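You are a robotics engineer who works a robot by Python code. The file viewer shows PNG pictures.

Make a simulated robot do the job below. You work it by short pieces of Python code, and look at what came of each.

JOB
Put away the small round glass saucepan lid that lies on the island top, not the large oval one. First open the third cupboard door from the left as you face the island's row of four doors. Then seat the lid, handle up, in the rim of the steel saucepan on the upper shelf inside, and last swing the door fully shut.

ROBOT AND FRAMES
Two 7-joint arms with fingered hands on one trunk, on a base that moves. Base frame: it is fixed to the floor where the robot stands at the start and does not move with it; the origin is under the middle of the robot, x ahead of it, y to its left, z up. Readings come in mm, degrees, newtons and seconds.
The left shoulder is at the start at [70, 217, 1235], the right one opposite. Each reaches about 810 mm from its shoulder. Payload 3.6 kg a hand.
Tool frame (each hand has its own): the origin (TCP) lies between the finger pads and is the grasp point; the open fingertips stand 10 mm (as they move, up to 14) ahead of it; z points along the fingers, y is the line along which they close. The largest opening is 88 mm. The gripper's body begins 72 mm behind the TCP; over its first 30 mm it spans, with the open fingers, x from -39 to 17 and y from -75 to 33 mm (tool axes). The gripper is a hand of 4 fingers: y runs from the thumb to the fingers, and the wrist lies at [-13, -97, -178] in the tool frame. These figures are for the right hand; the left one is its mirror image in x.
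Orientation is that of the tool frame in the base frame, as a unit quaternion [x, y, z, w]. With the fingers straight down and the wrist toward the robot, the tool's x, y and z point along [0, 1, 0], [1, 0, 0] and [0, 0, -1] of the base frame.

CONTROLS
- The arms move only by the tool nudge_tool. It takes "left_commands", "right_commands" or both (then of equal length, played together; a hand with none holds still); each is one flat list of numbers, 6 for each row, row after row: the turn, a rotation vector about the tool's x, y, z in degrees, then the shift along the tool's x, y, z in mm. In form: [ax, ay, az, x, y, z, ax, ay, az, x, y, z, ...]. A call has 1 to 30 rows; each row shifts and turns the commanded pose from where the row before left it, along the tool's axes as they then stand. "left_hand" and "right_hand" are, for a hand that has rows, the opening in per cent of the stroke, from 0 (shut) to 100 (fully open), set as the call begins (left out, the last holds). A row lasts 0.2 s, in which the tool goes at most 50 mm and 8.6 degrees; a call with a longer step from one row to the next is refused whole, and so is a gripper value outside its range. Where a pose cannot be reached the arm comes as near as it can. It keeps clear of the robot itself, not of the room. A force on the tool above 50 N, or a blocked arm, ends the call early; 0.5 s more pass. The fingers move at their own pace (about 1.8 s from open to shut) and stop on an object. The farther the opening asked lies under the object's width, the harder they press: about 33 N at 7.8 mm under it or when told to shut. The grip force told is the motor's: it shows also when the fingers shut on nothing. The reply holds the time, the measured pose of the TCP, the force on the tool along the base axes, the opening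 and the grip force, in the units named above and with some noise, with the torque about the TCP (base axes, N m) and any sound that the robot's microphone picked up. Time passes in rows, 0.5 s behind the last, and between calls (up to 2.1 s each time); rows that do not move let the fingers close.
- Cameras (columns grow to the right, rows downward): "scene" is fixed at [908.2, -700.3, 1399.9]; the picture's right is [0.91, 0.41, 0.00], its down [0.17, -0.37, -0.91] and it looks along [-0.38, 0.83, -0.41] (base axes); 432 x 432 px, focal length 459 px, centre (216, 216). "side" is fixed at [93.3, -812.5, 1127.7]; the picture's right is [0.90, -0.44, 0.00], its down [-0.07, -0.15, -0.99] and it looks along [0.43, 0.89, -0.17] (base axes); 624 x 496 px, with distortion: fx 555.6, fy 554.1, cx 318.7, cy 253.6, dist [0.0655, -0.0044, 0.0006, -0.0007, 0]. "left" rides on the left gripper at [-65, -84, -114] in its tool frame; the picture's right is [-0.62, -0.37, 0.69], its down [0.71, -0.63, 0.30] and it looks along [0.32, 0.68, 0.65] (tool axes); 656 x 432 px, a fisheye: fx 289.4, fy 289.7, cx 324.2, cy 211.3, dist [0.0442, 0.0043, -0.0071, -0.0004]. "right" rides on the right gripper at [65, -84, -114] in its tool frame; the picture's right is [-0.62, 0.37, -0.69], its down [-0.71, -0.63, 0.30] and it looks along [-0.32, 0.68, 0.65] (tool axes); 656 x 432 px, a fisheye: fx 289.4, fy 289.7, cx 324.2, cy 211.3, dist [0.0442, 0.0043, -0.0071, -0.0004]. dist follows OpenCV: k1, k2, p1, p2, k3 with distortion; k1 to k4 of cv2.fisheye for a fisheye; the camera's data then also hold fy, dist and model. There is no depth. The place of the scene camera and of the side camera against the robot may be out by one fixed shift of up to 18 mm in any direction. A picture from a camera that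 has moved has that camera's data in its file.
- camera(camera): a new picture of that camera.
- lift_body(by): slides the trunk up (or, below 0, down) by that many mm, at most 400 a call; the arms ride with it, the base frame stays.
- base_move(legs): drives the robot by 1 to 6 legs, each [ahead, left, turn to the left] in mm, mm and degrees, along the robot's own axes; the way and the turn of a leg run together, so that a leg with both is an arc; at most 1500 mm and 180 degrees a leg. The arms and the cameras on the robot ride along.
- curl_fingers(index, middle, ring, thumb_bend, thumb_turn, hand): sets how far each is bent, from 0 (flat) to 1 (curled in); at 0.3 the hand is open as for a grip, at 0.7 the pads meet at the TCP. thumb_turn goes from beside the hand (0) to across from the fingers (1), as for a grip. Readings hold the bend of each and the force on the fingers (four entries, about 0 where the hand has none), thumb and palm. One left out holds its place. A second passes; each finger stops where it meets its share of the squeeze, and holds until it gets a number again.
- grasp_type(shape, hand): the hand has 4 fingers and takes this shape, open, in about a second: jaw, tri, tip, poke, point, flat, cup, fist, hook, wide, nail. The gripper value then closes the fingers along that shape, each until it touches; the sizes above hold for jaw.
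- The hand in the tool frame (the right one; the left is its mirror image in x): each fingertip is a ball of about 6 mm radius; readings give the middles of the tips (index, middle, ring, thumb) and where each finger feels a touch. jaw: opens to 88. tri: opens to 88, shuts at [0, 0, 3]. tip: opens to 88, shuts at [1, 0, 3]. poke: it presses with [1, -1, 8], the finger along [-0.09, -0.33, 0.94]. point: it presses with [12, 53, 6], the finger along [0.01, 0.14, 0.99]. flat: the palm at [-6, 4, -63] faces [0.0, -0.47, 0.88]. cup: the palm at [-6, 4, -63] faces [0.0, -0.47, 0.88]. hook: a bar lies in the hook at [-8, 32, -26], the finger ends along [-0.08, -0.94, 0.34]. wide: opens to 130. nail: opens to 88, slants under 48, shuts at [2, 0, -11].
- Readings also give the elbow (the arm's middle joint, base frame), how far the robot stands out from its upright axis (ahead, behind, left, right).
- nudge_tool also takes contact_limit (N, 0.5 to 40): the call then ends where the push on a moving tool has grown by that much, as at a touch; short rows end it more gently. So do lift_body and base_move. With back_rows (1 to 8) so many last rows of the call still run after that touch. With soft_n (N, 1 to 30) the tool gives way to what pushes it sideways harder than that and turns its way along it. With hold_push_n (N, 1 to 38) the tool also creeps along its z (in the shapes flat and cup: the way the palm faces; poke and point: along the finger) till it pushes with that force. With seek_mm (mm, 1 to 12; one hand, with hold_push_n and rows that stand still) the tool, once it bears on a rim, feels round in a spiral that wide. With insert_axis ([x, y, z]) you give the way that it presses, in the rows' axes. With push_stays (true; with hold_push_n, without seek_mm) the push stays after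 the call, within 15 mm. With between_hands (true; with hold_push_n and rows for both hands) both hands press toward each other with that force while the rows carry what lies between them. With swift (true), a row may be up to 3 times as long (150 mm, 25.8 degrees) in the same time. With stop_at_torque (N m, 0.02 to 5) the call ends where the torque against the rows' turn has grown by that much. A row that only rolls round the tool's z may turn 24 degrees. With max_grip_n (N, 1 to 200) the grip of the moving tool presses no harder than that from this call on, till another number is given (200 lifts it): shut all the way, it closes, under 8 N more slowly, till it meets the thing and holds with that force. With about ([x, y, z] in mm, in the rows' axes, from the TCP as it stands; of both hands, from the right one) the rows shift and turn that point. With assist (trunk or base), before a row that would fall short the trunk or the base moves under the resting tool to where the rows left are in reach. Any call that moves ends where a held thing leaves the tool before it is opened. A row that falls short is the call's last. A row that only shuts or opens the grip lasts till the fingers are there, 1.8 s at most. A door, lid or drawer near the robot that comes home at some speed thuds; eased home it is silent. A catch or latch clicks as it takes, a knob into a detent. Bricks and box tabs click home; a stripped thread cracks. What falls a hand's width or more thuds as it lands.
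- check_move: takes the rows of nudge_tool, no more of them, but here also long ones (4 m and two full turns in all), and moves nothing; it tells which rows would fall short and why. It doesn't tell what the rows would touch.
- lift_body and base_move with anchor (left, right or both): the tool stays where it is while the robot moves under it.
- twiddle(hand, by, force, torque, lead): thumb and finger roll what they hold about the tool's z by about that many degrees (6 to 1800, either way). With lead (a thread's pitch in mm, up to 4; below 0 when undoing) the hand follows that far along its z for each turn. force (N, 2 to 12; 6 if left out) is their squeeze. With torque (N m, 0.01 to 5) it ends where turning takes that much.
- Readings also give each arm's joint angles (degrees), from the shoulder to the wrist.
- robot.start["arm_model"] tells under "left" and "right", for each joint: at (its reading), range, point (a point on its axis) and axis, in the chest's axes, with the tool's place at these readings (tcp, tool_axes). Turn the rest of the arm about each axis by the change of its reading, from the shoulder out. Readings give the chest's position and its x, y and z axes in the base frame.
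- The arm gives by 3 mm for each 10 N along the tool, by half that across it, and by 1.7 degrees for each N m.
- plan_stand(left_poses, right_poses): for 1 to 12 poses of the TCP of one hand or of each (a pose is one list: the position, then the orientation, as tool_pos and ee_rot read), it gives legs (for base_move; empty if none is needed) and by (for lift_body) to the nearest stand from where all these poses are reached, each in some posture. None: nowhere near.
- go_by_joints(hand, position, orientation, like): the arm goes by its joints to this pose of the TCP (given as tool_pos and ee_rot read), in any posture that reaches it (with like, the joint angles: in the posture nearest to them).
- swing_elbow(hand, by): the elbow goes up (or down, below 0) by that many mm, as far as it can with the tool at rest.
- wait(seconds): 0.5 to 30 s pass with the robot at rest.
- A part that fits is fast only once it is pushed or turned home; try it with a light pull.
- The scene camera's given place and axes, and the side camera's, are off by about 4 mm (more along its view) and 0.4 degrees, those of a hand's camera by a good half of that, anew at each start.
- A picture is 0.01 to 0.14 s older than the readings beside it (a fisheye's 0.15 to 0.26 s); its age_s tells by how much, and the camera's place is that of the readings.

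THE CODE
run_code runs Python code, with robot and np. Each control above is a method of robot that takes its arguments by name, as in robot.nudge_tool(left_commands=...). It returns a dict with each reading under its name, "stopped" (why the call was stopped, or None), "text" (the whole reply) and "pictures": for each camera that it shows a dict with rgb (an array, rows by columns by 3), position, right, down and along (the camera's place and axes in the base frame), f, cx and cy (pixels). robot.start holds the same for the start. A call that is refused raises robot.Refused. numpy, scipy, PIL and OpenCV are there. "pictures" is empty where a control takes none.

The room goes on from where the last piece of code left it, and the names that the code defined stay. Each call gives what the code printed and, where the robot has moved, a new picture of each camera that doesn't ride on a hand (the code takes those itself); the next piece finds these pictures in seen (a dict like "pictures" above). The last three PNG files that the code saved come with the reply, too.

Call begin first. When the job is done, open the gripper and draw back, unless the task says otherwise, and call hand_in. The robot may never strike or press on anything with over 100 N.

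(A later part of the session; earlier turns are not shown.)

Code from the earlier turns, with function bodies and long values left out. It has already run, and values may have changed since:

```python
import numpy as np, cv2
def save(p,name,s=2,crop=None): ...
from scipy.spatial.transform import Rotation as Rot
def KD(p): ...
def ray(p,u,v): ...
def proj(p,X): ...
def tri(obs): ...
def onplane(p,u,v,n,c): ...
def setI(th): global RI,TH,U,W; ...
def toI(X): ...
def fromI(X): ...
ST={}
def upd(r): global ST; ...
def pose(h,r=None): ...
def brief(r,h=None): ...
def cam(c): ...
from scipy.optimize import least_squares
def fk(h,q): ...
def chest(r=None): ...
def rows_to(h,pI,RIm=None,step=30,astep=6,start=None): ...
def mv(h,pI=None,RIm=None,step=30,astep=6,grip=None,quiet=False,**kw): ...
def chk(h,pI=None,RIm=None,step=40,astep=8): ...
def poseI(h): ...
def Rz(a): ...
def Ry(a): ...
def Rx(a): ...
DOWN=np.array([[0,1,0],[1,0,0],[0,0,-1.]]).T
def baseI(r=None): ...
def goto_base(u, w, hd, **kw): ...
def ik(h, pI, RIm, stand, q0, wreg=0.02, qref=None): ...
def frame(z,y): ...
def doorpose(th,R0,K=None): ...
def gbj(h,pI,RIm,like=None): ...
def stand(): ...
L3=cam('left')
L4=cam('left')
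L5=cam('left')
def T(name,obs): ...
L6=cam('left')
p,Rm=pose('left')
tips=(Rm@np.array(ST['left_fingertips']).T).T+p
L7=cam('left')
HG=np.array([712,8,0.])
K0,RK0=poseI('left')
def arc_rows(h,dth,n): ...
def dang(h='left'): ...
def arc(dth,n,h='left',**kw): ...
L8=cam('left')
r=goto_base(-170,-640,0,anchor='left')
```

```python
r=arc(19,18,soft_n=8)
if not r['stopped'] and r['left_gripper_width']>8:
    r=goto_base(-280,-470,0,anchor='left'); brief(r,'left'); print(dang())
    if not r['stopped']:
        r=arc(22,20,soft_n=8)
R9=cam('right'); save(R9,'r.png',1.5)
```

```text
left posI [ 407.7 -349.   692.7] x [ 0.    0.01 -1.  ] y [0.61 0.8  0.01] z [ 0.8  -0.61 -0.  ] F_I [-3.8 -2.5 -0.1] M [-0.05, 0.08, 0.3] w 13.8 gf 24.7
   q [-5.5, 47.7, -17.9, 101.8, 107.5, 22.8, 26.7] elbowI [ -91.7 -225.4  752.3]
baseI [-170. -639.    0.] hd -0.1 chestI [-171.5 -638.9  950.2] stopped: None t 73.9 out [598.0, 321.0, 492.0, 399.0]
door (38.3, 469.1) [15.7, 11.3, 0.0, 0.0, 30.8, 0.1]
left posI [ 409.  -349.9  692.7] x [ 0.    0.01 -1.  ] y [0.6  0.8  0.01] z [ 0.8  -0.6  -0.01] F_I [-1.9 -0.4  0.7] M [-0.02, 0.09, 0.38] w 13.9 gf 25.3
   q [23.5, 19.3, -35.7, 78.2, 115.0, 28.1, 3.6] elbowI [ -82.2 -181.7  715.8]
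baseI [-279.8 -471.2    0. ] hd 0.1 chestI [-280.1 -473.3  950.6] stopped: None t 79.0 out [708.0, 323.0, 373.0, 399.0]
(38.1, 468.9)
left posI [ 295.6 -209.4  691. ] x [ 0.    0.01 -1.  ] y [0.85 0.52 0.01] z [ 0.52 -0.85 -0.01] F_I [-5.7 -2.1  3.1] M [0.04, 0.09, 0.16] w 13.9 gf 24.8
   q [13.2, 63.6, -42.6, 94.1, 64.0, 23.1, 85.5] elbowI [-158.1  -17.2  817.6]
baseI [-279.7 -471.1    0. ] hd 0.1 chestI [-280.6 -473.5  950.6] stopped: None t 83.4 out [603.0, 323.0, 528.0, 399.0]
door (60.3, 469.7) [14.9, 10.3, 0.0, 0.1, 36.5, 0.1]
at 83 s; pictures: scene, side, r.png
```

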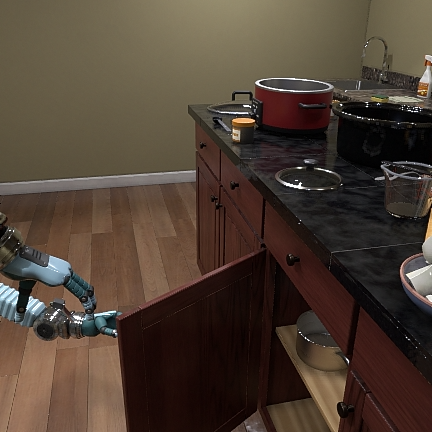

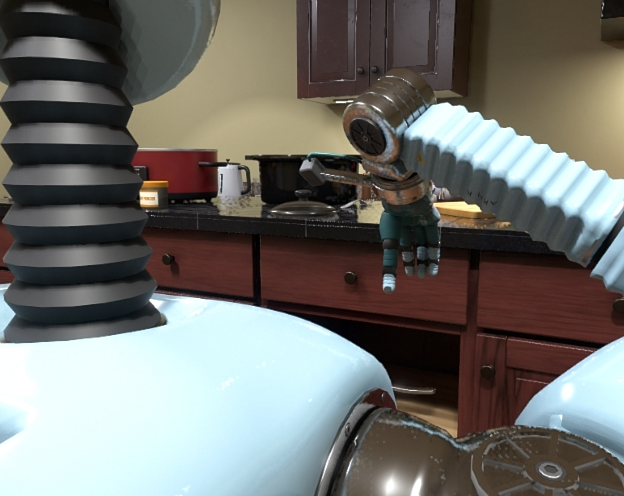

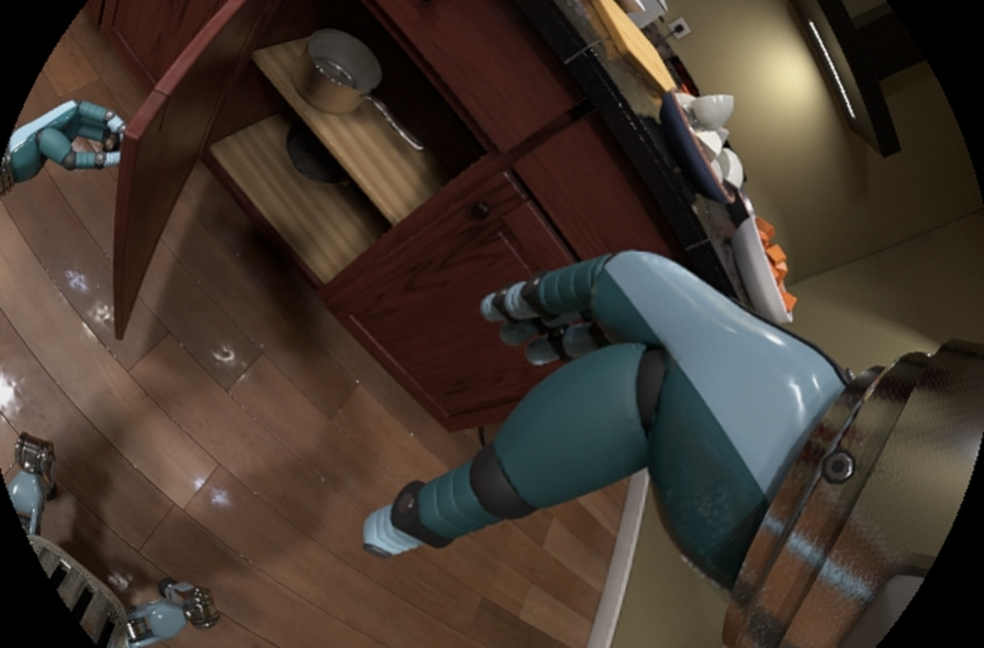

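```python
r=goto_base(-280,-230,0,anchor='left'); brief(r,'left'); print(dang())
R10=cam('right')
if not r['stopped']:
    r=arc(12,12,soft_n=8)
    r=arc(12,12,soft_n=8)
R11=cam('right'); save(R11,'r.png',1.5); L11=cam('left'); save(L11,'l.png',1.5)
```

```text
left posI [ 294.9 -209.6  692.3] x [ 0.01  0.01 -1.  ] y [0.85 0.52 0.01] z [ 0.52 -0.85 -0.  ] F_I [-3.2 -2.2  2.5] M [0.04, 0.02, 0.19] w 13.8 gf 25.1
   q [-2.7, -3.0, -13.6, 98.2, 51.8, -10.5, 34.3] elbowI [-195.1  -33.   675.7]
baseI [-278.2 -229.7    0. ] hd 0.1 chestI [-279.1 -229.   949.7] stopped: None t 89.5 out [602.0, 319.0, 372.0, 399.0]
(60.3, 470.4)
left posI [ 258.3 -116.7  692.2] x [ 0.01  0.01 -1.  ] y [0.94 0.33 0.01] z [ 0.33 -0.94 -0.01] F_I [-4.7 -0.9  1.4] M [0.07, -0.01, 0.14] w 13.8 gf 25.0
   q [14.6, 53.0, -46.9, 103.8, 70.9, 15.1, 66.1] elbowI [-146.1  197.4  775.8]
baseI [-278.3 -229.6    0. ] hd 0.1 chestI [-278.8 -228.8  949.7] stopped: None t 92.3 out [572.0, 319.0, 504.0, 399.0]
door (72.5, 470.6) [12.9, 7.5, 0.0, 0.0, 34.5, 0.0]
left posI [241.1 -20.4 692.6] x [ 0.01  0.01 -1.  ] y [0.99 0.14 0.01] z [ 0.14 -0.99 -0.01] F_I [-6.9 -0.5  2. ] M [0.07, 0.02, 0.08] w 13.7 gf 25.2
   q [36.2, 70.0, -72.3, 93.5, 36.3, 36.1, 116.1] elbowI [-131.1  241.9  857.9]
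baseI [-278.3 -229.6    0. ] hd 0.1 chestI [-279.3 -229.   949.7] stopped: None t 95.1 out [561.0, 319.0, 533.0, 399.0]
door (84.4, 471.7) [12.9, 6.6, 0.0, 0.0, 37.0, 0.0]
at 95 s; pictures: scene, side, r.png, l.png
```

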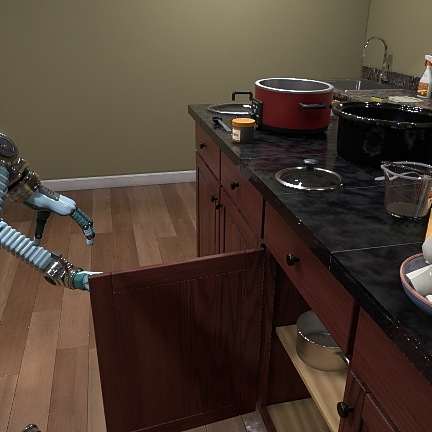

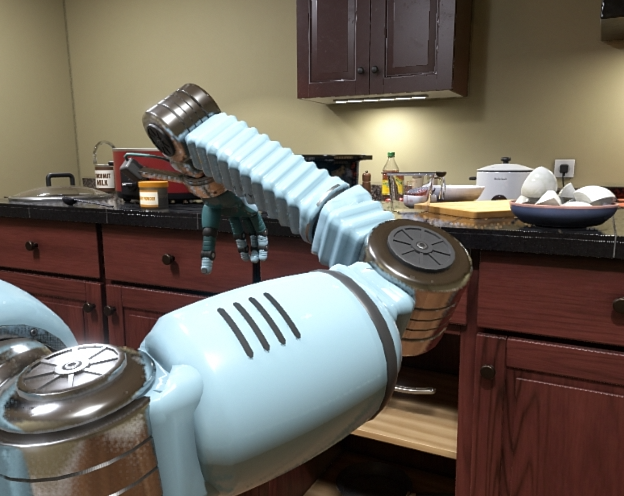

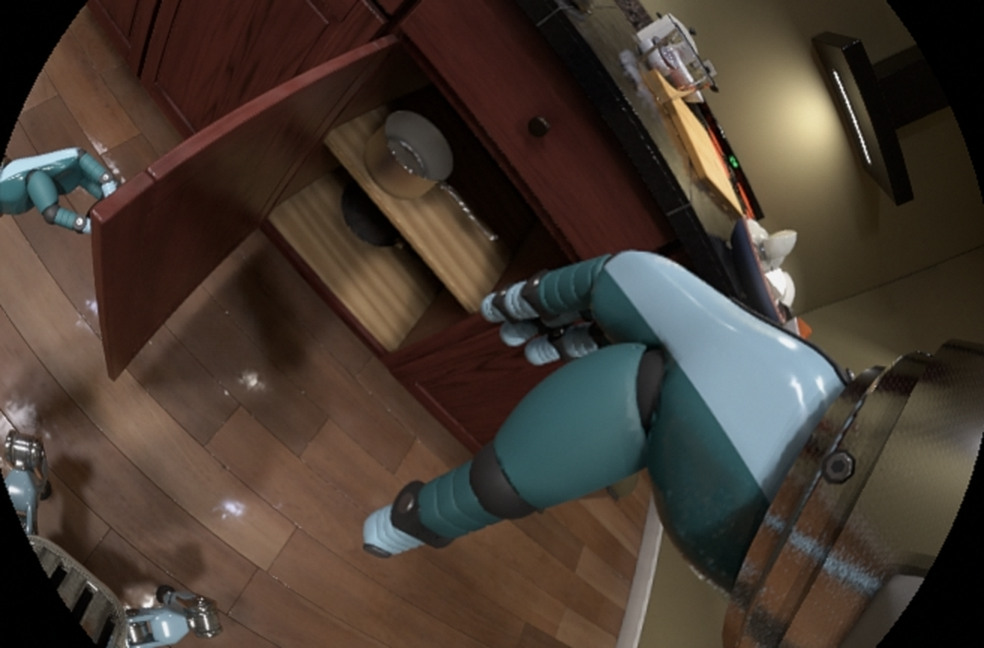

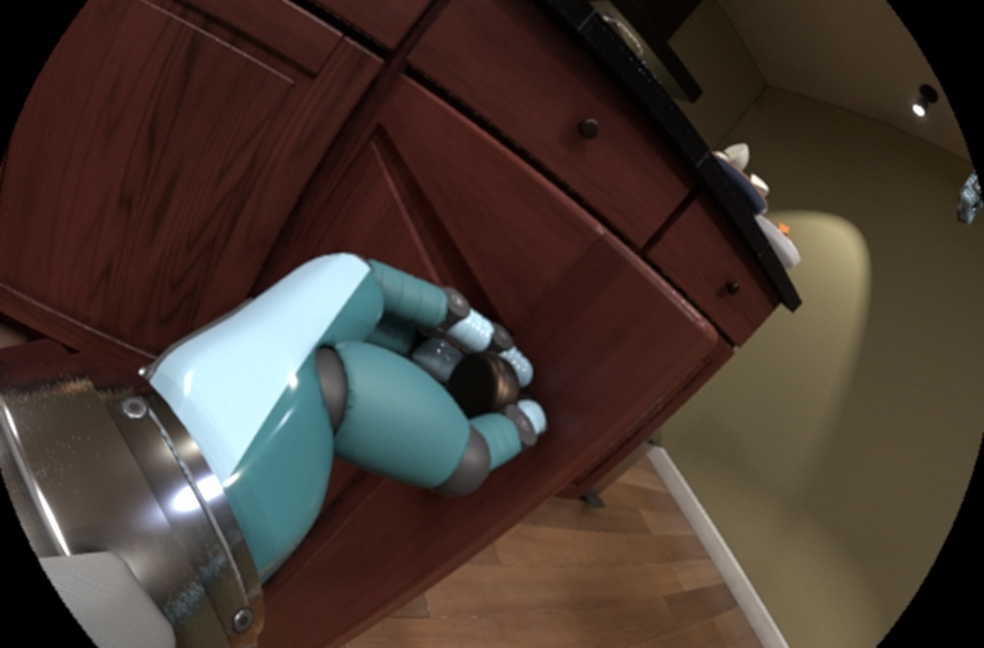

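```python
HG=np.array([706,7,0.])
r=goto_base(-270,-130,0,anchor='left'); brief(r,'left'); print(dang())
for i in range(3):
    r=arc(4.5,8,contact_limit=6)
    if r['stopped']: break
R12=cam('right'); save(R12,'r.png',1.5)
```

```text
left posI [240.9 -21.4 691.6] x [ 0.01  0.01 -1.  ] y [0.99 0.14 0.02] z [ 0.14 -0.99 -0.01] F_I [-6.4 -0.5  2.5] M [0.11, 0.03, 0.23] w 13.0 gf 24.9
   q [28.6, 60.9, -64.1, 102.1, 46.5, 22.8, 97.6] elbowI [-115.2  315.1  819.3]
baseI [-270.3 -130.8    0. ] hd 0.4 chestI [-271.7 -130.1  949.8] stopped: None t 98.4 out [552.0, 320.0, 520.0, 399.0]
(85.1, 466.0)
left posI [240.1  16.5 692.8] x [ 0.01  0.01 -1.  ] y [1.   0.07 0.02] z [ 0.07 -1.   -0.01] F_I [-4.4  0.7  2.8] M [0.13, 0.04, 0.21] w 13.4 gf 25.0
   q [36.6, 65.6, -72.6, 97.9, 35.9, 30.8, 112.8] elbowI [-108.8  327.5  843. ]
baseI [-270.3 -130.6    0. ] hd 0.4 chestI [-271.3 -129.9  949.8] stopped: None t 100.5 out [552.0, 320.0, 527.0, 399.0]
door (89.8, 466.0) [14.3, 10.7, 0.0, 0.0, 33.7, 0.0]
left posI [242.2  54.9 692.2] x [ 0.02  0.01 -1.  ] y [ 1.   -0.01  0.02] z [-0.01 -1.   -0.01] F_I [-5.1  0.8  3.3] M [0.1, -0.03, 0.15] w 13.4 gf 24.8
   q [42.4, 67.1, -77.8, 90.6, 26.2, 40.4, 124.9] elbowI [-104.   331.7  856.7]
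baseI [-270.3 -130.6    0. ] hd 0.4 chestI [-271.7 -129.8  949.8] stopped: None t 102.4 out [557.0, 320.0, 526.0, 399.0]
door (94.5, 466.3) [13.5, 10.8, 0.0, 0.0, 36.0, 0.0]
left posI [246.9  90.9 692.5] x [ 0.02  0.01 -1.  ] y [ 1.   -0.08  0.02] z [-0.08 -1.   -0.01] F_I [-6.1  1.4  4.1] M [0.11, 0.01, 0.12] w 13.1 gf 25.2
   q [46.4, 66.4, -80.6, 81.5, 19.0, 50.3, 134.0] elbowI [-97.3 328.3 858.6]
baseI [-270.3 -130.6    0. ] hd 0.4 chestI [-271.9 -130.   949.8] stopped: None t 104.5 out [563.0, 320.0, 523.0, 399.0]
door (99.0, 466.7) [13.8, 9.7, 0.0, 0.0, 37.4, 0.1]
at 105 s; pictures: scene, side, r.png
```

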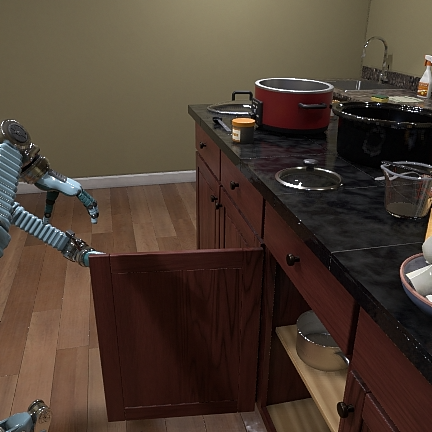

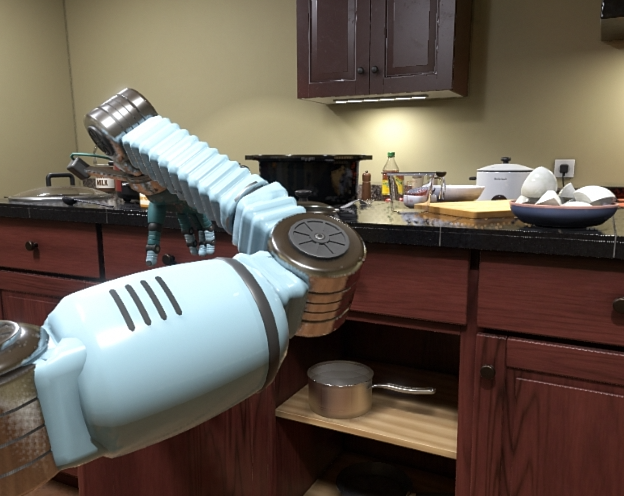

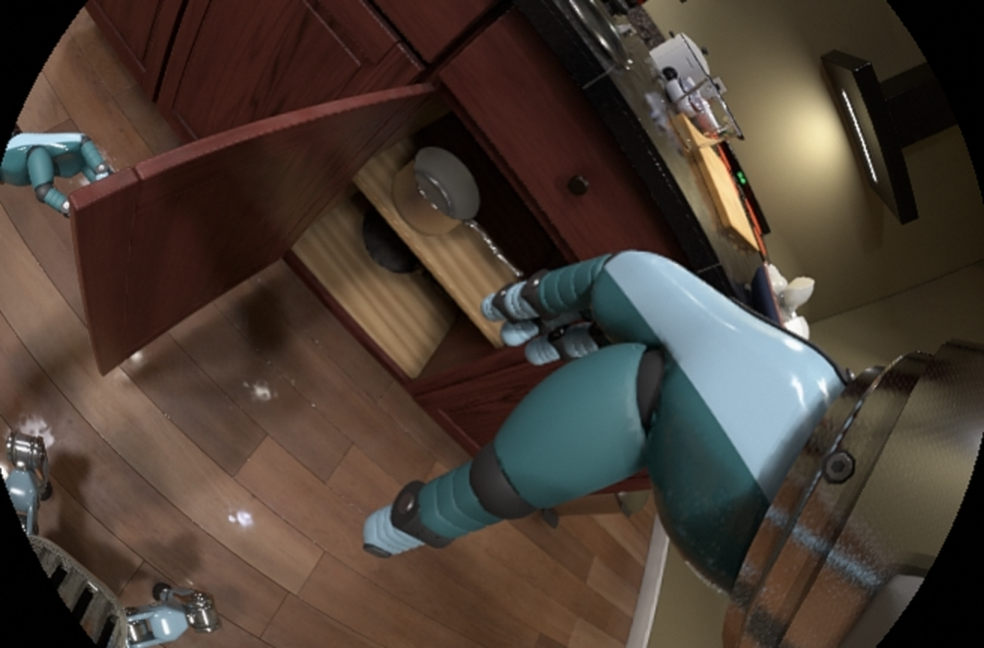

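```python
KOPEN,RKOPEN=poseI('left'); QOPEN=list(ST['left_joint angles']); STOPEN=stand()
r=upd(robot.nudge_tool(left_commands=[0]*6*6,left_hand=65)); brief(r,'left')
p,Rm=poseI('left')
mv('left',p-Rm[:,2]*70,Rm,step=12)
L13=cam('left'); R13=cam('right')
r=upd(robot.wait(seconds=2))
L14=cam('left'); save(L14,'l.png',1.5)
print(np.abs(L13['rgb'].astype(int)-L14['rgb']).mean())
D2=cam('side');S2=cam('scene')
save(D2,'d.png',4,(250,300,490,496)); save(S2,'s.png',6,(250,270,390,432))
```

```text
left posI [247.   91.5 693.5] x [ 0.02  0.01 -1.  ] y [ 1.   -0.08  0.02] z [-0.08 -1.   -0.01] F_I [ 0.1 -0.2 -0.3] M [-0.04, 0.0, 0.02] w 56.1 gf 0.1
   q [46.2, 66.8, -80.4, 81.9, 19.2, 50.1, 133.7] elbowI [-100.9  331.   857.5]
baseI [-270.3 -130.6    0. ] hd 0.4 chestI [-269.9 -130.7  950.3] stopped: None t 108.1 out [578.0, 320.0, 524.0, 399.0]
left posI [254.8 159.5 690.3] x [ 0.02  0.01 -1.  ] y [ 1.   -0.09  0.02] z [-0.09 -1.   -0.01] F_I [-0.  -0.9 -0.7] M [0.02, 0.01, -0.01] w 56.1 gf 0.0
   q [47.8, 65.8, -80.8, 68.3, 15.7, 62.1, 139.7] elbowI [-94.2 329.5 857.6]
baseI [-270.3 -130.6    0. ] hd 0.4 chestI [-269.8 -130.6  950.3] stopped: None t 109.6 out [587.0, 320.0, 533.0, 399.0]
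5.771561417871123
at 112 s; pictures: scene, side, l.png, d.png, s.png
```

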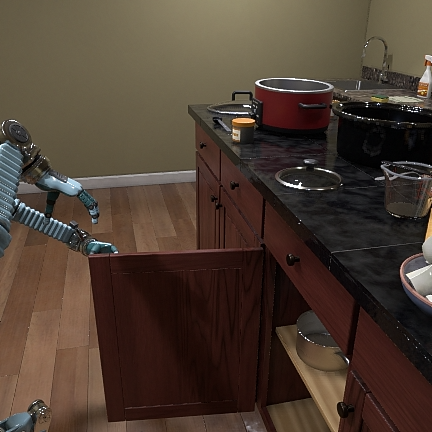

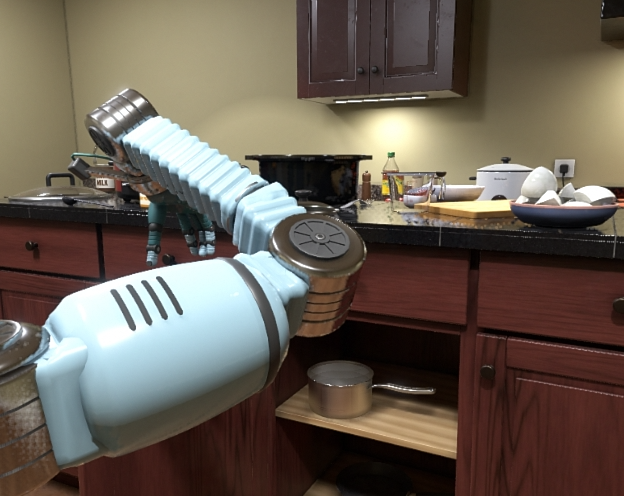

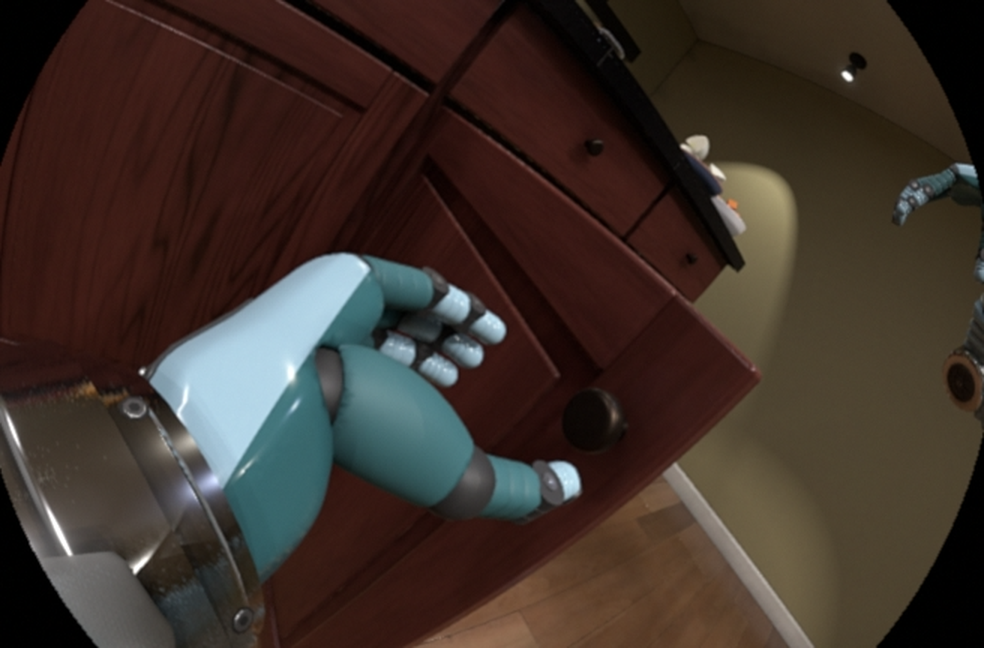

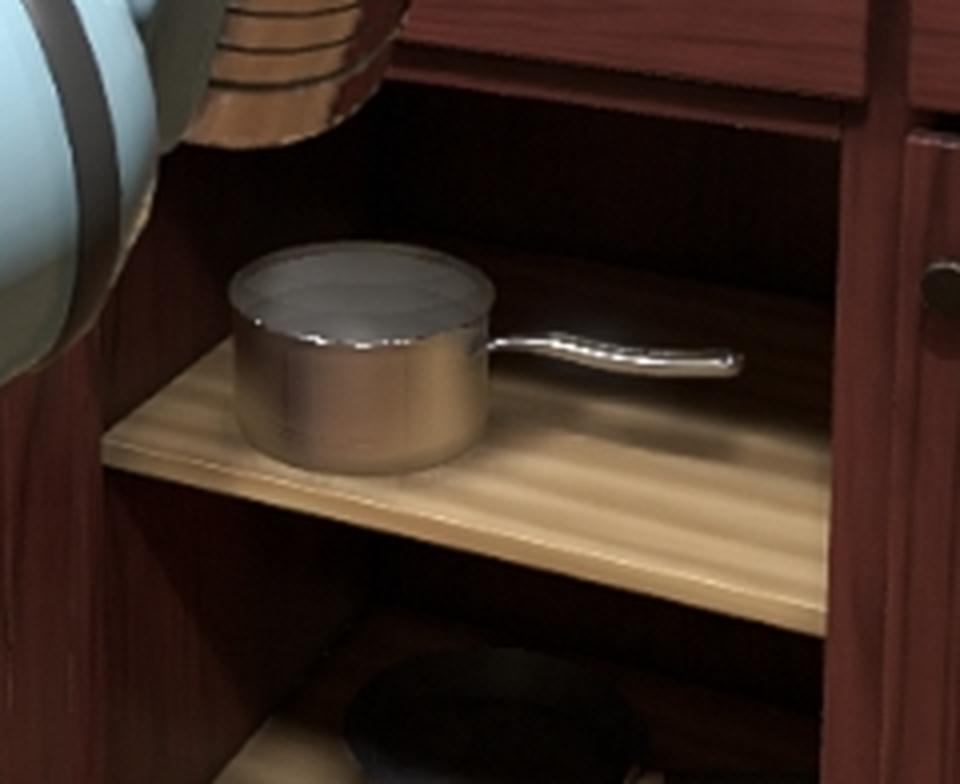

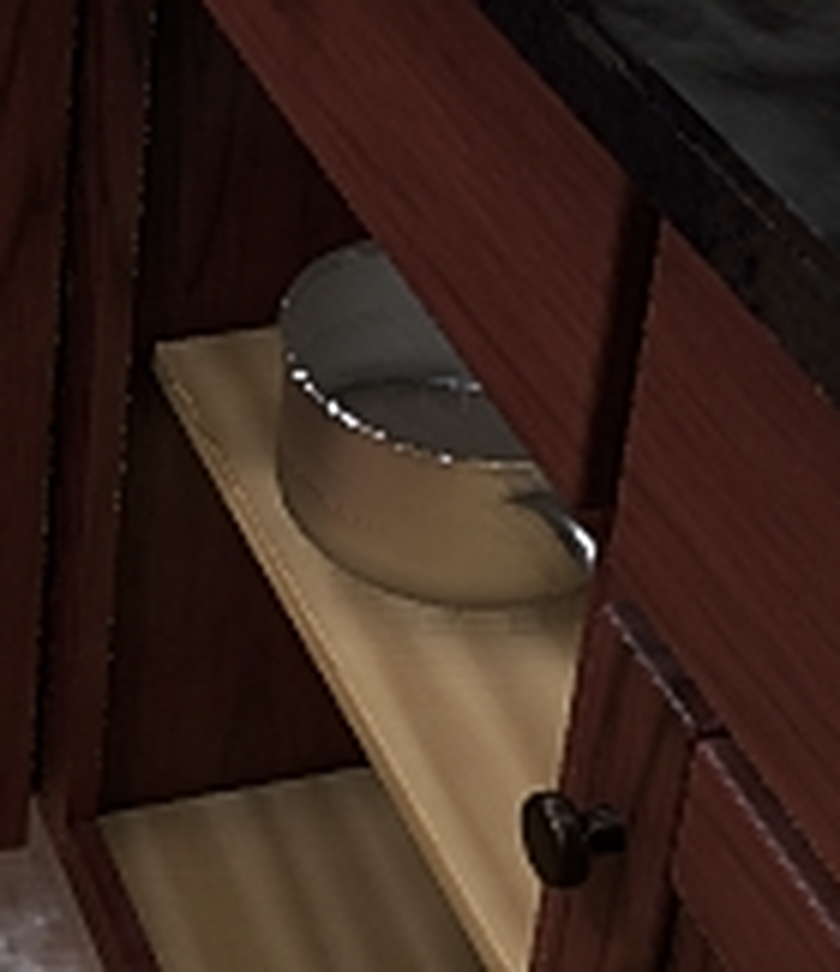

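```python
def circI(c,r,n=360,nrm=(0,0)):
    a=np.linspace(0,2*np.pi,n,endpoint=False)
    Q=Rot.from_rotvec([nrm[0],nrm[1],0]).as_matrix()
    return np.array(c)+ (Q@np.stack([r*np.cos(a),r*np.sin(a),0*a])).T
def curve_d(curve,pts):
    A=curve;B=np.roll(curve,-1,0);d=B-A;out=[]
    for q in pts:
        t=np.clip(((q-A)*d).sum(1)/np.maximum((d*d).sum(1),1e-12),0,1); e=A+t[:,None]*d-q; n=np.hypot(e[:,0],e[:,1]); i=n.argmin()
        out.append(n[i]*np.sign(d[i,0]*e[i,1]-d[i,1]*e[i,0]))
    return np.array(out)
def fitcirc(obs,x0,fix_r=None,tilt=False):
    def f(x):
        r=fix_r or x[3]; nr=x[4:6]/100 if tilt else (0,0)
        return np.concatenate([curve_d(proj(p,fromI(circI(x[:3],r,nrm=nr))),np.array(pts,float)) for p,pts in obs])
    x0=np.r_[x0,0,0] if tilt and len(x0)==4 else np.array(x0,float)
    s=least_squares(f,x0,loss='soft_l1'); print('circle',s.x.round(1),'rms px',np.sqrt((s.fun**2).mean()).round(2)); return s.x
sd=[(250+x/4,300+y/4) for x,y in [(229,292),(496,293),(362,242),(365,346),(260,323),(450,333),(280,255),(450,256)]]
sc=[(250+x/6,270+y/6) for x,y in [(280,325),(298,376),(350,422),(445,459),(520,466),(300,283),(360,243)]]
x=fitcirc([(D2,sd),(S2,sc)],[850,-120,550,80])
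T('shelf corner',[(D2,250+103/4,300+440/4),(S2,250+156/6,270+345/6),(R11,325/1.5,138/1.5),(R9,252/1.5,54/1.5)])
T('shelf corner R',[(R11,325/1.5,138/1.5),(R9,252/1.5,54/1.5)])
print('rail bottom',toI(onplane(D2,250+838/4,300+138/4,U,735)),toI(onplane(D2,250+400/4,300+80/4,U,735)))
print('drawer bottom',toI(onplane(D2,250+862/4,300+100/4,U,716)))
T('handle end',[(D2,250+740/4,300+363/4),(R11,496/1.5,239/1.5),(R9,423/1.5,149/1.5)])
save(R12,'r.png',5,(220,60,400,240))
```

```text
circle [ 850.5 -146.6  568.4   88.1] rms px 1.0
shelf corner [ 7.507e+02 -2.000e-01  4.713e+02] [7.3, 3.5, 6.4, 3.8]
shelf corner R [755.4   4.  460. ] [1.3, 1.3]
rail bottom [ 735.  -467.9  754.9] [ 735.  -214.8  753.8]
drawer bottom [ 716.  -483.   783.3]
handle end [ 847.3 -390.1  562.6] [6.5, 6.4, 1.9]
at 112 s; pictures: r.png
```

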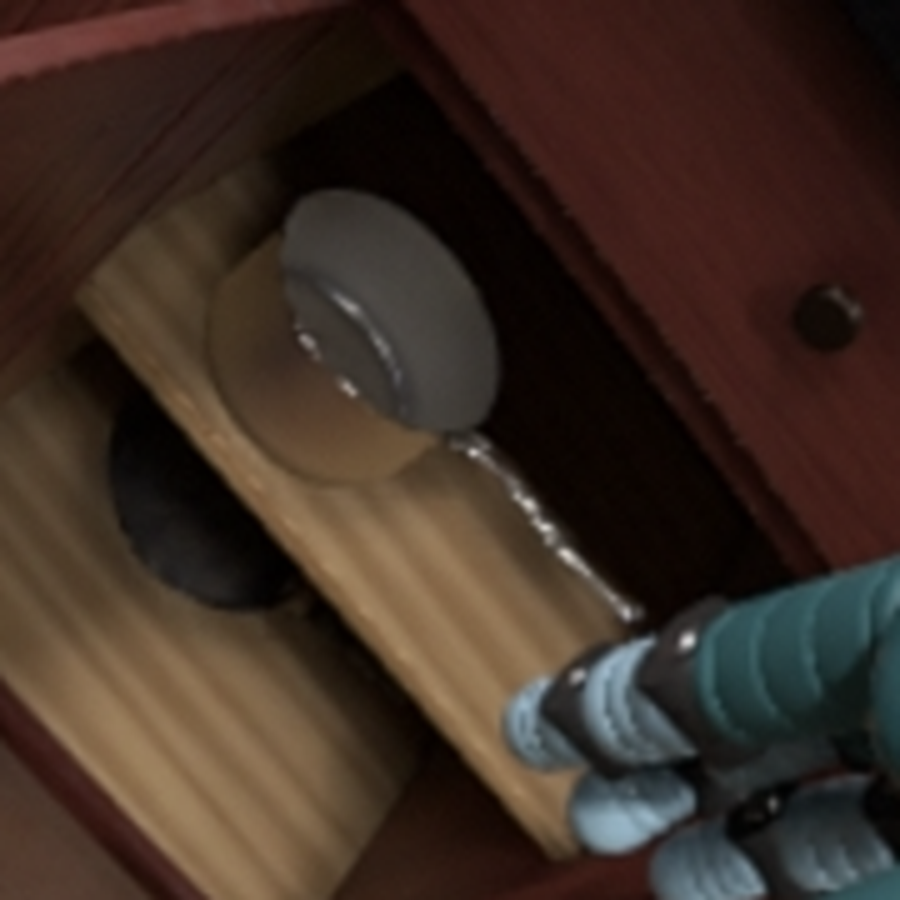

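```python
r=upd(robot.lift_body(by=330)); brief(r)
def tiltB(beta,yaw,flip=False):
    # closing axis horizontal; z tilted beta from straight down toward heading yaw; right hand index up unless flip
    z=np.array([np.sin(np.radians(beta)),0,-np.cos(np.radians(beta))])
    return Rz(yaw)@frame(z,[0,1 if flip else -1,0])
def tiltA(al,yaw): return Rz(yaw)@Ry(-al)@DOWN
print(tiltB(65,0).round(2)); print(tiltA(40,0).round(2))
PAN=np.array([852,-145,600.]); LID=np.array([796,-62,1030.])
for name,Rm in [('B65 y45',tiltB(65,45)),('B65 y55',tiltB(65,55)),('B65 y35',tiltB(65,35)),('A40',tiltA(40,20))]:
  for st in [(200,-400,20),(150,-380,30)]:
    q=np.array([30,20,0,70,-90,0,0.])
    for tgt,z in [(PAN,900),(PAN+[-250,0,25],900),(LID,1300)]:
        q,e,pts,m=ik('right',tgt,Rm,st+(z,),q,qref=np.r_[q[0],25,q[2:]]); print(name,st,z,q.round(0),round(e,1),round(m),'elbow',pts[3].round(),'wrist',pts[5].round())
```

```text
left posI [ 255.6  159.9 1019.9] x [ 0.02  0.01 -1.  ] y [ 1.   -0.09  0.02] z [-0.09 -1.   -0.01] F_I [-0.2  0.8 -0.1] M [0.03, 0.03, -0.02] w 56.1 gf 0.1
   q [48.5, 66.1, -81.6, 68.7, 16.0, 61.9, 139.7] elbowI [ -91.6  330.  1188.3]
right posI [ 204.2 -164.1 1307.4] x [-0.  1.  0.] y [1. 0. 0.] z [ 0.  0. -1.] F_I [-0.9  0.3  1. ] M [0.0, -0.02, 0.0] w 87.7 gf 0.1
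   q [99.7, 28.9, -63.9, 106.7, -110.1, 107.4, -110.8] elbowI [  51.1 -457.8 1333.8]
baseI [-270.3 -130.6    0. ] hd 0.4 chestI [-269.7 -128.9 1277.4] stopped: None t 116.2 out [587.0, 320.0, 533.0, 398.0]
[[ 0.42  0.    0.91]
 [ 0.   -1.    0.  ]
 [ 0.91  0.   -0.42]]
[[ 0.    0.77  0.64]
 [ 1.    0.    0.  ]
 [ 0.    0.64 -0.77]]
B65 y45 (200, -400, 20) 900 [  76.   -0. -117.   56.   13.  -66. -171.] 0.1 1 elbow [ 581. -464.  822.] wrist [ 666. -194.  664.]
B65 y45 (200, -400, 20) 900 [  73.   -3. -114.   96.   10. -110. -165.] 0.0 5 elbow [ 570. -454.  807.] wrist [ 416. -194.  689.]
B65 y45 (200, -400, 20) 1300 [  81.  -19. -127.   44.   31.  -68. -171.] 0.0 1 elbow [ 534. -389. 1243.] wrist [ 610. -111. 1094.]
B65 y45 (150, -380, 30) 900 [  83.   16. -125.   64. -163.   64.   16.] 0.0 1 elbow [ 579. -445.  849.] wrist [ 666. -194.  664.]
B65 y45 (150, -380, 30) 900 [  83.   12. -121.  106. -162.  108.   25.] 0.0 2 elbow [ 572. -428.  850.] wrist [ 416. -194.  689.]
B65 y45 (150, -380, 30) 1300 [  81.    5. -117.   59. -160.   72.    8.] 0.0 4 elbow [ 554. -394. 1243.] wrist [ 610. -111. 1094.]
B65 y55 (200, -400, 20) 900 [  25.  -22.    5.   57. -163.    2. -141.] 64.4 1 elbow [ 432. -439.  678.] wrist [ 707. -281.  610.]
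B65 y55 (200, -400, 20) 900 [ -28.  -22.  -30.   97. -137.  -22. -171.] 78.3 1 elbow [ 209. -503.  666.] wrist [ 423. -269.  598.]
B65 y55 (200, -400, 20) 1300 [  83.  -10. -124.   55.   21.  -62. -171.] 0.1 1 elbow [ 563. -420. 1251.] wrist [ 621. -143. 1094.]
B65 y55 (150, -380, 30) 900 [  29.  -22.   26.   63. -163.    6. -151.] 46.3 1 elbow [ 401. -379.  683.] wrist [ 696. -260.  620.]
B65 y55 (150, -380, 30) 900 [ -26.  -22.  -17.  103. -134.  -18. -171.] 77.6 1 elbow [ 190. -479.  659.] wrist [ 425. -264.  596.]
B65 y55 (150, -380, 30) 1300 [  33.  -22.    5.   44. -127.  -25. -171.] 68.2 1 elbow [ 413. -362. 1101.] wrist [ 635. -144. 1010.]
B65 y35 (200, -400, 20) 900 [  74.   -9. -118.   44.   20.  -72. -171.] 0.1 1 elbow [ 558. -429.  815.] wrist [ 660. -161.  664.]
B65 y35 (200, -400, 20) 900 [  77.  -12. -117.   88.   25. -114. -156.] 0.0 1 elbow [ 553. -416.  829.] wrist [ 410. -161.  689.]
B65 y35 (200, -400, 20) 1300 [  77.  -22. -123.   38.   30.  -74. -171.] 14.1 1 elbow [ 521. -380. 1231.] wrist [ 601.  -97. 1095.]
B65 y35 (150, -380, 30) 900 [  76.   12. -114.   56. -163.   73.   11.] 0.0 1 elbow [ 565. -427.  823.] wrist [ 660. -161.  664.]
B65 y35 (150, -380, 30) 900 [  81.    7. -118.   98. -155.  114.   28.] 0.0 1 elbow [ 559. -404.  842.] wrist [ 410. -161.  689.]
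B65 y35 (150, -380, 30) 1300 [  78.   -4. -116.   46. -155.   77.    8.] 0.0 9 elbow [ 528. -362. 1231.] wrist [ 604.  -78. 1094.]
A40 (200, -400, 20) 900 [ 26. -22. -11.  63. -63. -25.  50.] 0.0 1 elbow [ 432. -431.  683.] wrist [ 679. -221.  674.]
A40 (200, -400, 20) 900 [ -4. -10. -51. 103. -70. -56.  58.] 0.0 13 elbow [ 315. -517.  630.] wrist [ 429. -221.  699.]
A40 (200, -400, 20) 1300 [ 38. -18. -40.  55. -55. -46.  71.] 0.0 5 elbow [ 469. -424. 1109.] wrist [ 623. -138. 1104.]
A40 (150, -380, 30) 900 [ 26. -18.   8.  69. -48. -20.  29.] 0.0 5 elbow [ 402. -389.  676.] wrist [ 679. -221.  674.]
A40 (150, -380, 30) 900 [ -9.  -7. -35. 112. -67. -50.  53.] 0.0 16 elbow [ 276. -498.  627.] wrist [ 429. -221.  699.]
A40 (150, -380, 30) 1300 [ 33.  -6. -28.  66. -51. -43.  62.] 0.0 17 elbow [ 447. -410. 1085.] wrist [ 623. -138. 1104.]
at 116 s; pictures: scene, side
```

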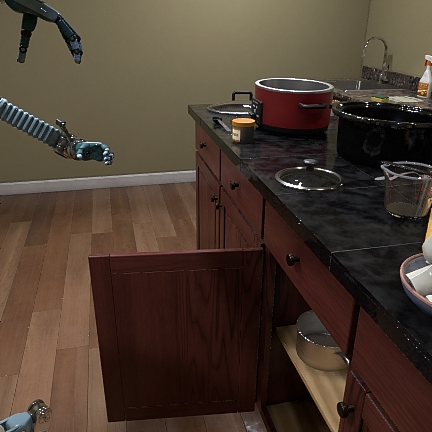

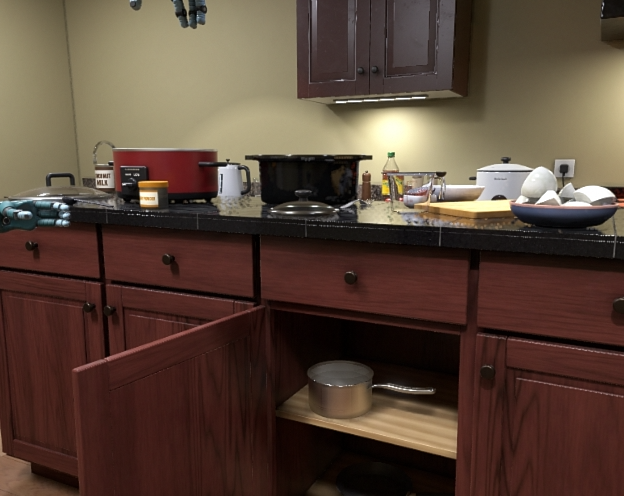

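```python
def relpose(p,Rm):
    s=stand(); C=Rz(s[2]); return C@np.array(p,float)+[s[0],s[1],s[3]],C@Rm
QL0=[12.4,90.9,26.5,114,91.5,-91.4,24.4]
r=upd(robot.lift_body(by=100))
p,Rm=relpose([429,375,36],DOWN); gbj('left',p,Rm,like=QL0)
r=goto_base(-270,-450,0); brief(r)
for name,Rm in [('B65 y55',tiltB(65,55)),('B65 y70',tiltB(65,70)),('B60 y60',tiltB(60,60))]:
  for st in [(200,-400,20),(150,-380,30),(120,-350,40)]:
    q=np.array([30,20,0,70,110,0,0.])
    for tgt,z in [(PAN,900),(PAN+[-250,0,25],900),(LID,1300)]:
        q,e,pts,m=ik('right',tgt,Rm,st+(z,),q,qref=np.r_[q[0],25,q[2:]]); print(name,st,z,q.round(0),round(e,1),round(m),'elbow',pts[3].round(),'wrist',pts[5].round())
```

```text
left posI [ 157.1  247.1 1416.3] x [-0.01  1.   -0.  ] y [ 1.    0.01 -0.  ] z [-0. -0. -1.] F_I [-0.5 -1.  -0.3] M [0.0, -0.01, 0.0] w 56.0 gf 0.1
   q [39.7, 91.1, -1.1, 114.3, 91.5, -91.1, 24.7] elbowI [-179.2  363.2 1402.2]
baseI [-270.3 -130.6    0. ] hd 0.4 chestI [-269.3 -131.7 1381.9] stopped: None t 122.8 out [537.0, 320.0, 557.0, 399.0]
left posI [ 153.   -63.2 1415.7] x [-0.01  1.   -0.  ] y [1.   0.01 0.  ] z [ 0. -0. -1.] F_I [ 1.1 -0.  -0.2] M [0.03, -0.01, 0.0] w 56.0 gf 0.2
   q [41.4, 87.9, -0.9, 114.1, 89.3, -94.0, 24.5] elbowI [-172.   52. 1390.]
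right posI [ 198.6 -475.4 1408. ] x [-0.  1.  0.] y [1. 0. 0.] z [ 0.  0. -1.] F_I [-0.7  0.6  0.5] M [-0.01, -0.02, -0.01] w 87.7 gf 0.0
   q [99.4, 29.2, -64.2, 107.3, -110.3, 107.1, -110.6] elbowI [  49.1 -771.6 1435. ]
baseI [-272.4 -444.4    0. ] hd -0.1 chestI [-273.  -441.7 1380.5] stopped: None t 128.0 out [536.0, 335.0, 559.0, 398.0]
B65 y55 (200, -400, 20) 900 [ 28. -12. -24.  63. 129.  39. -48.] 0.0 11 elbow [ 456. -463.  675.] wrist [ 677. -226.  664.]
B65 y55 (200, -400, 20) 900 [  1.  -4. -56. 103. 118.  69. -43.] 0.0 19 elbow [ 347. -534.  625.] wrist [ 427. -226.  689.]
B65 y55 (200, -400, 20) 1300 [ 38. -15. -45.  55. 134.  54. -35.] 0.0 8 elbow [ 477. -433. 1107.] wrist [ 621. -143. 1094.]
B65 y55 (150, -380, 30) 900 [ 28.   4. -22.  69. 141.  41. -48.] 0.0 23 elbow [ 458. -464.  668.] wrist [ 677. -226.  664.]
B65 y55 (150, -380, 30) 900 [  2.   8. -45. 111. 126.  71. -42.] 0.0 31 elbow [ 352. -534.  623.] wrist [ 427. -226.  689.]
B65 y55 (150, -380, 30) 1300 [ 36.   0. -37.  66. 141.  54. -39.] 0.0 23 elbow [ 468. -429. 1089.] wrist [ 621. -143. 1094.]
B65 y55 (120, -350, 40) 900 [ 21.  23. -18.  80. 152.  43. -45.] 0.0 12 elbow [ 468. -474.  668.] wrist [ 677. -226.  664.]
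B65 y55 (120, -350, 40) 900 [ -7.  20. -32. 122. 130.  71. -40.] 0.0 22 elbow [ 357. -537.  633.] wrist [ 427. -226.  689.]
B65 y55 (120, -350, 40) 1300 [ 27.  15. -26.  81. 146.  55. -43.] 0.0 18 elbow [ 462. -424. 1069.] wrist [ 621. -143. 1094.]
B65 y70 (200, -400, 20) 900 [ 36.   7. -44.  66. 158.  32. -51.] 0.0 6 elbow [ 513. -529.  688.] wrist [ 704. -268.  664.]
B65 y70 (200, -400, 20) 900 [ 12.  12. -61. 110. 138.  64. -44.] 0.0 26 elbow [ 419. -586.  633.] wrist [ 454. -268.  689.]
B65 y70 (200, -400, 20) 1300 [ 41.  -3. -53.  63. 154.  43. -43.] 0.0 10 elbow [ 511. -479. 1105.] wrist [ 648. -185. 1094.]
B65 y70 (150, -380, 30) 900 [ 36.  24. -43.  71. 163.  31. -44.] 2.2 1 elbow [ 513. -528.  700.] wrist [ 703. -268.  661.]
B65 y70 (150, -380, 30) 900 [ 11.  26. -51. 117. 144.  64. -40.] 0.0 20 elbow [ 427. -589.  649.] wrist [ 454. -268.  689.]
B65 y70 (150, -380, 30) 1300 [ 39.  13. -46.  72. 160.  42. -44.] 0.0 4 elbow [ 504. -476. 1099.] wrist [ 648. -185. 1094.]
B65 y70 (120, -350, 40) 900 [ 53.  54. -79.  79. 163.  34.  -3.] 2.7 1 elbow [ 564. -530.  793.] wrist [ 704. -269.  661.]
B65 y70 (120, -350, 40) 900 [ 42.  59. -84. 126. 157.  77.  -7.] 0.0 7 elbow [ 545. -567.  777.] wrist [ 454. -268.  689.]
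B65 y70 (120, -350, 40) 1300 [ 25.  22. -25.  84. 163.  41. -56.] 0.3 1 elbow [ 475. -459. 1074.] wrist [ 648. -185. 1093.]
B60 y60 (200, -400, 20) 900 [ 31.  -6. -31.  65. 145.  42. -58.] 0.0 17 elbow [ 478. -482.  678.] wrist [ 688. -235.  678.]
B60 y60 (200, -400, 20) 900 [  7.   1. -58. 106. 130.  73. -49.] 0.0 24 elbow [ 378. -545.  626.] wrist [ 438. -235.  703.]
B60 y60 (200, -400, 20) 1300 [ 40. -11. -47.  59. 146.  54. -44.] 0.0 12 elbow [ 491. -444. 1109.] wrist [ 632. -152. 1108.]
B60 y60 (150, -380, 30) 900 [ 31.  11. -28.  71. 155.  43. -56.] 0.0 9 elbow [ 480. -484.  678.] wrist [ 688. -235.  678.]
B60 y60 (150, -380, 30) 900 [  6.  13. -47. 114. 136.  74. -48.] 0.0 28 elbow [ 383. -546.  629.] wrist [ 438. -235.  703.]
B60 y60 (150, -380, 30) 1300 [ 38.   4. -40.  69. 152.  54. -48.] 0.0 12 elbow [ 483. -440. 1095.] wrist [ 632. -152. 1108.]
B60 y60 (120, -350, 40) 900 [ 21.  25. -18.  81. 163.  43. -57.] 0.1 1 elbow [ 476. -480.  674.] wrist [ 688. -235.  678.]
B60 y60 (120, -350, 40) 900 [ -8.  21. -29. 125. 139.  70. -49.] 0.0 19 elbow [ 360. -543.  635.] wrist [ 438. -235.  703.]
B60 y60 (120, -350, 40) 1300 [ 27.  16. -24.  83. 155.  54. -54.] 0.0 9 elbow [ 467. -429. 1071.] wrist [ 632. -152. 1108.]
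at 128 s; pictures: scene, side
```

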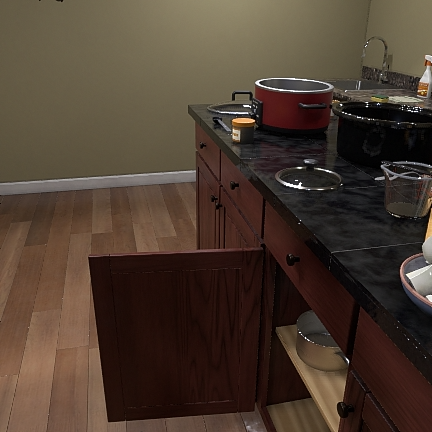

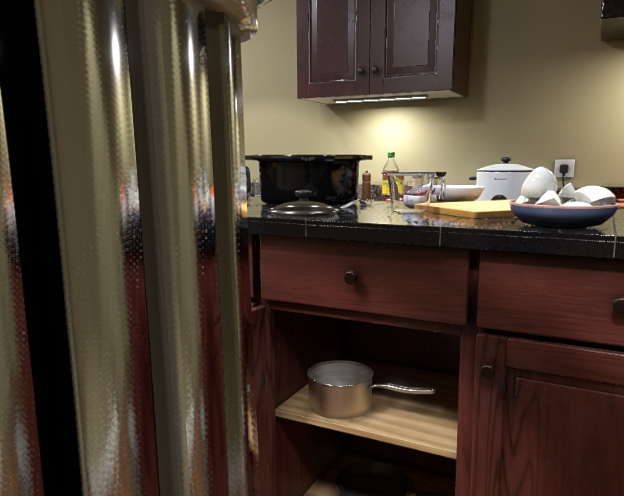

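```python
WS=(210,-430,32)
RG=tiltB(65,50)
tI=np.array([640,-190,1150.]); z=stand()[3]
q,e,pts,m=ik('right',tI,RG,WS+(z,),np.array([20,15,-30,90,135,55,-40.]),qref=[20,15,-30,90,135,55,-40.]); print(q.round(),e,m,pts[3].round())
C=Rz(WS[2]); p,Rm=relpose(C.T@(tI-[WS[0],WS[1],z]),C.T@RG)
gbj('right',p,Rm,like=q)
r=upd(robot.base_move(legs=[[0,0,32-baseI()[2]]]))
r=goto_base(*WS); brief(r)
Ra=cam('right'); save(Ra,'r.png',2)
```

```text
[  3.   4. -48. 116. 122.  83. -45.] 0.005596402744404334 27.21057940129374 [ 414. -557. 1104.]
right posI [ 220.  -467.3 1149.2] x [0.4  0.13 0.91] y [ 0.31 -0.95  0.  ] z [ 0.86  0.28 -0.42] F_I [0.9 1.  0.4] M [0.03, 0.01, 0.01] w 87.7 gf 0.1
   q [48.2, 24.6, -84.8, 115.9, 159.7, 110.1, -13.1] elbowI [-5.0000e-01 -7.4980e+02  1.2071e+03]
baseI [-272.4 -444.5    0. ] hd -0.1 chestI [-273.6 -442.6 1381.2] stopped: None t 134.7 out [519.0, 335.0, 558.0, 371.0]
left posI [ 373.   117.2 1416. ] x [-0.54  0.84 -0.  ] y [0.84 0.54 0.  ] z [ 0. -0. -1.] F_I [-0.6  0.9 -0.7] M [-0.01, 0.01, -0.03] w 56.0 gf 0.1
   q [42.4, 87.3, -1.8, 114.0, 88.8, -94.4, 24.5] elbowI [  31.6   45.1 1386.6]
right posI [ 639.5 -190.2 1149.4] x [0.27 0.32 0.91] y [ 0.76 -0.65 -0.  ] z [ 0.59  0.69 -0.42] F_I [-0.   0.1 -0.6] M [0.02, 0.01, 0.0] w 87.7 gf 0.0
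   q [48.1, 24.5, -84.7, 115.9, 159.5, 110.2, -13.2] elbowI [ 595.5 -550.  1206.3]
baseI [ 210.5 -425.6    0. ] hd 31.8 chestI [ 209.4 -428.1 1382. ] stopped: None t 145.8 out [518.0, 335.0, 558.0, 372.0]
at 146 s; pictures: scene, side, r.png
```

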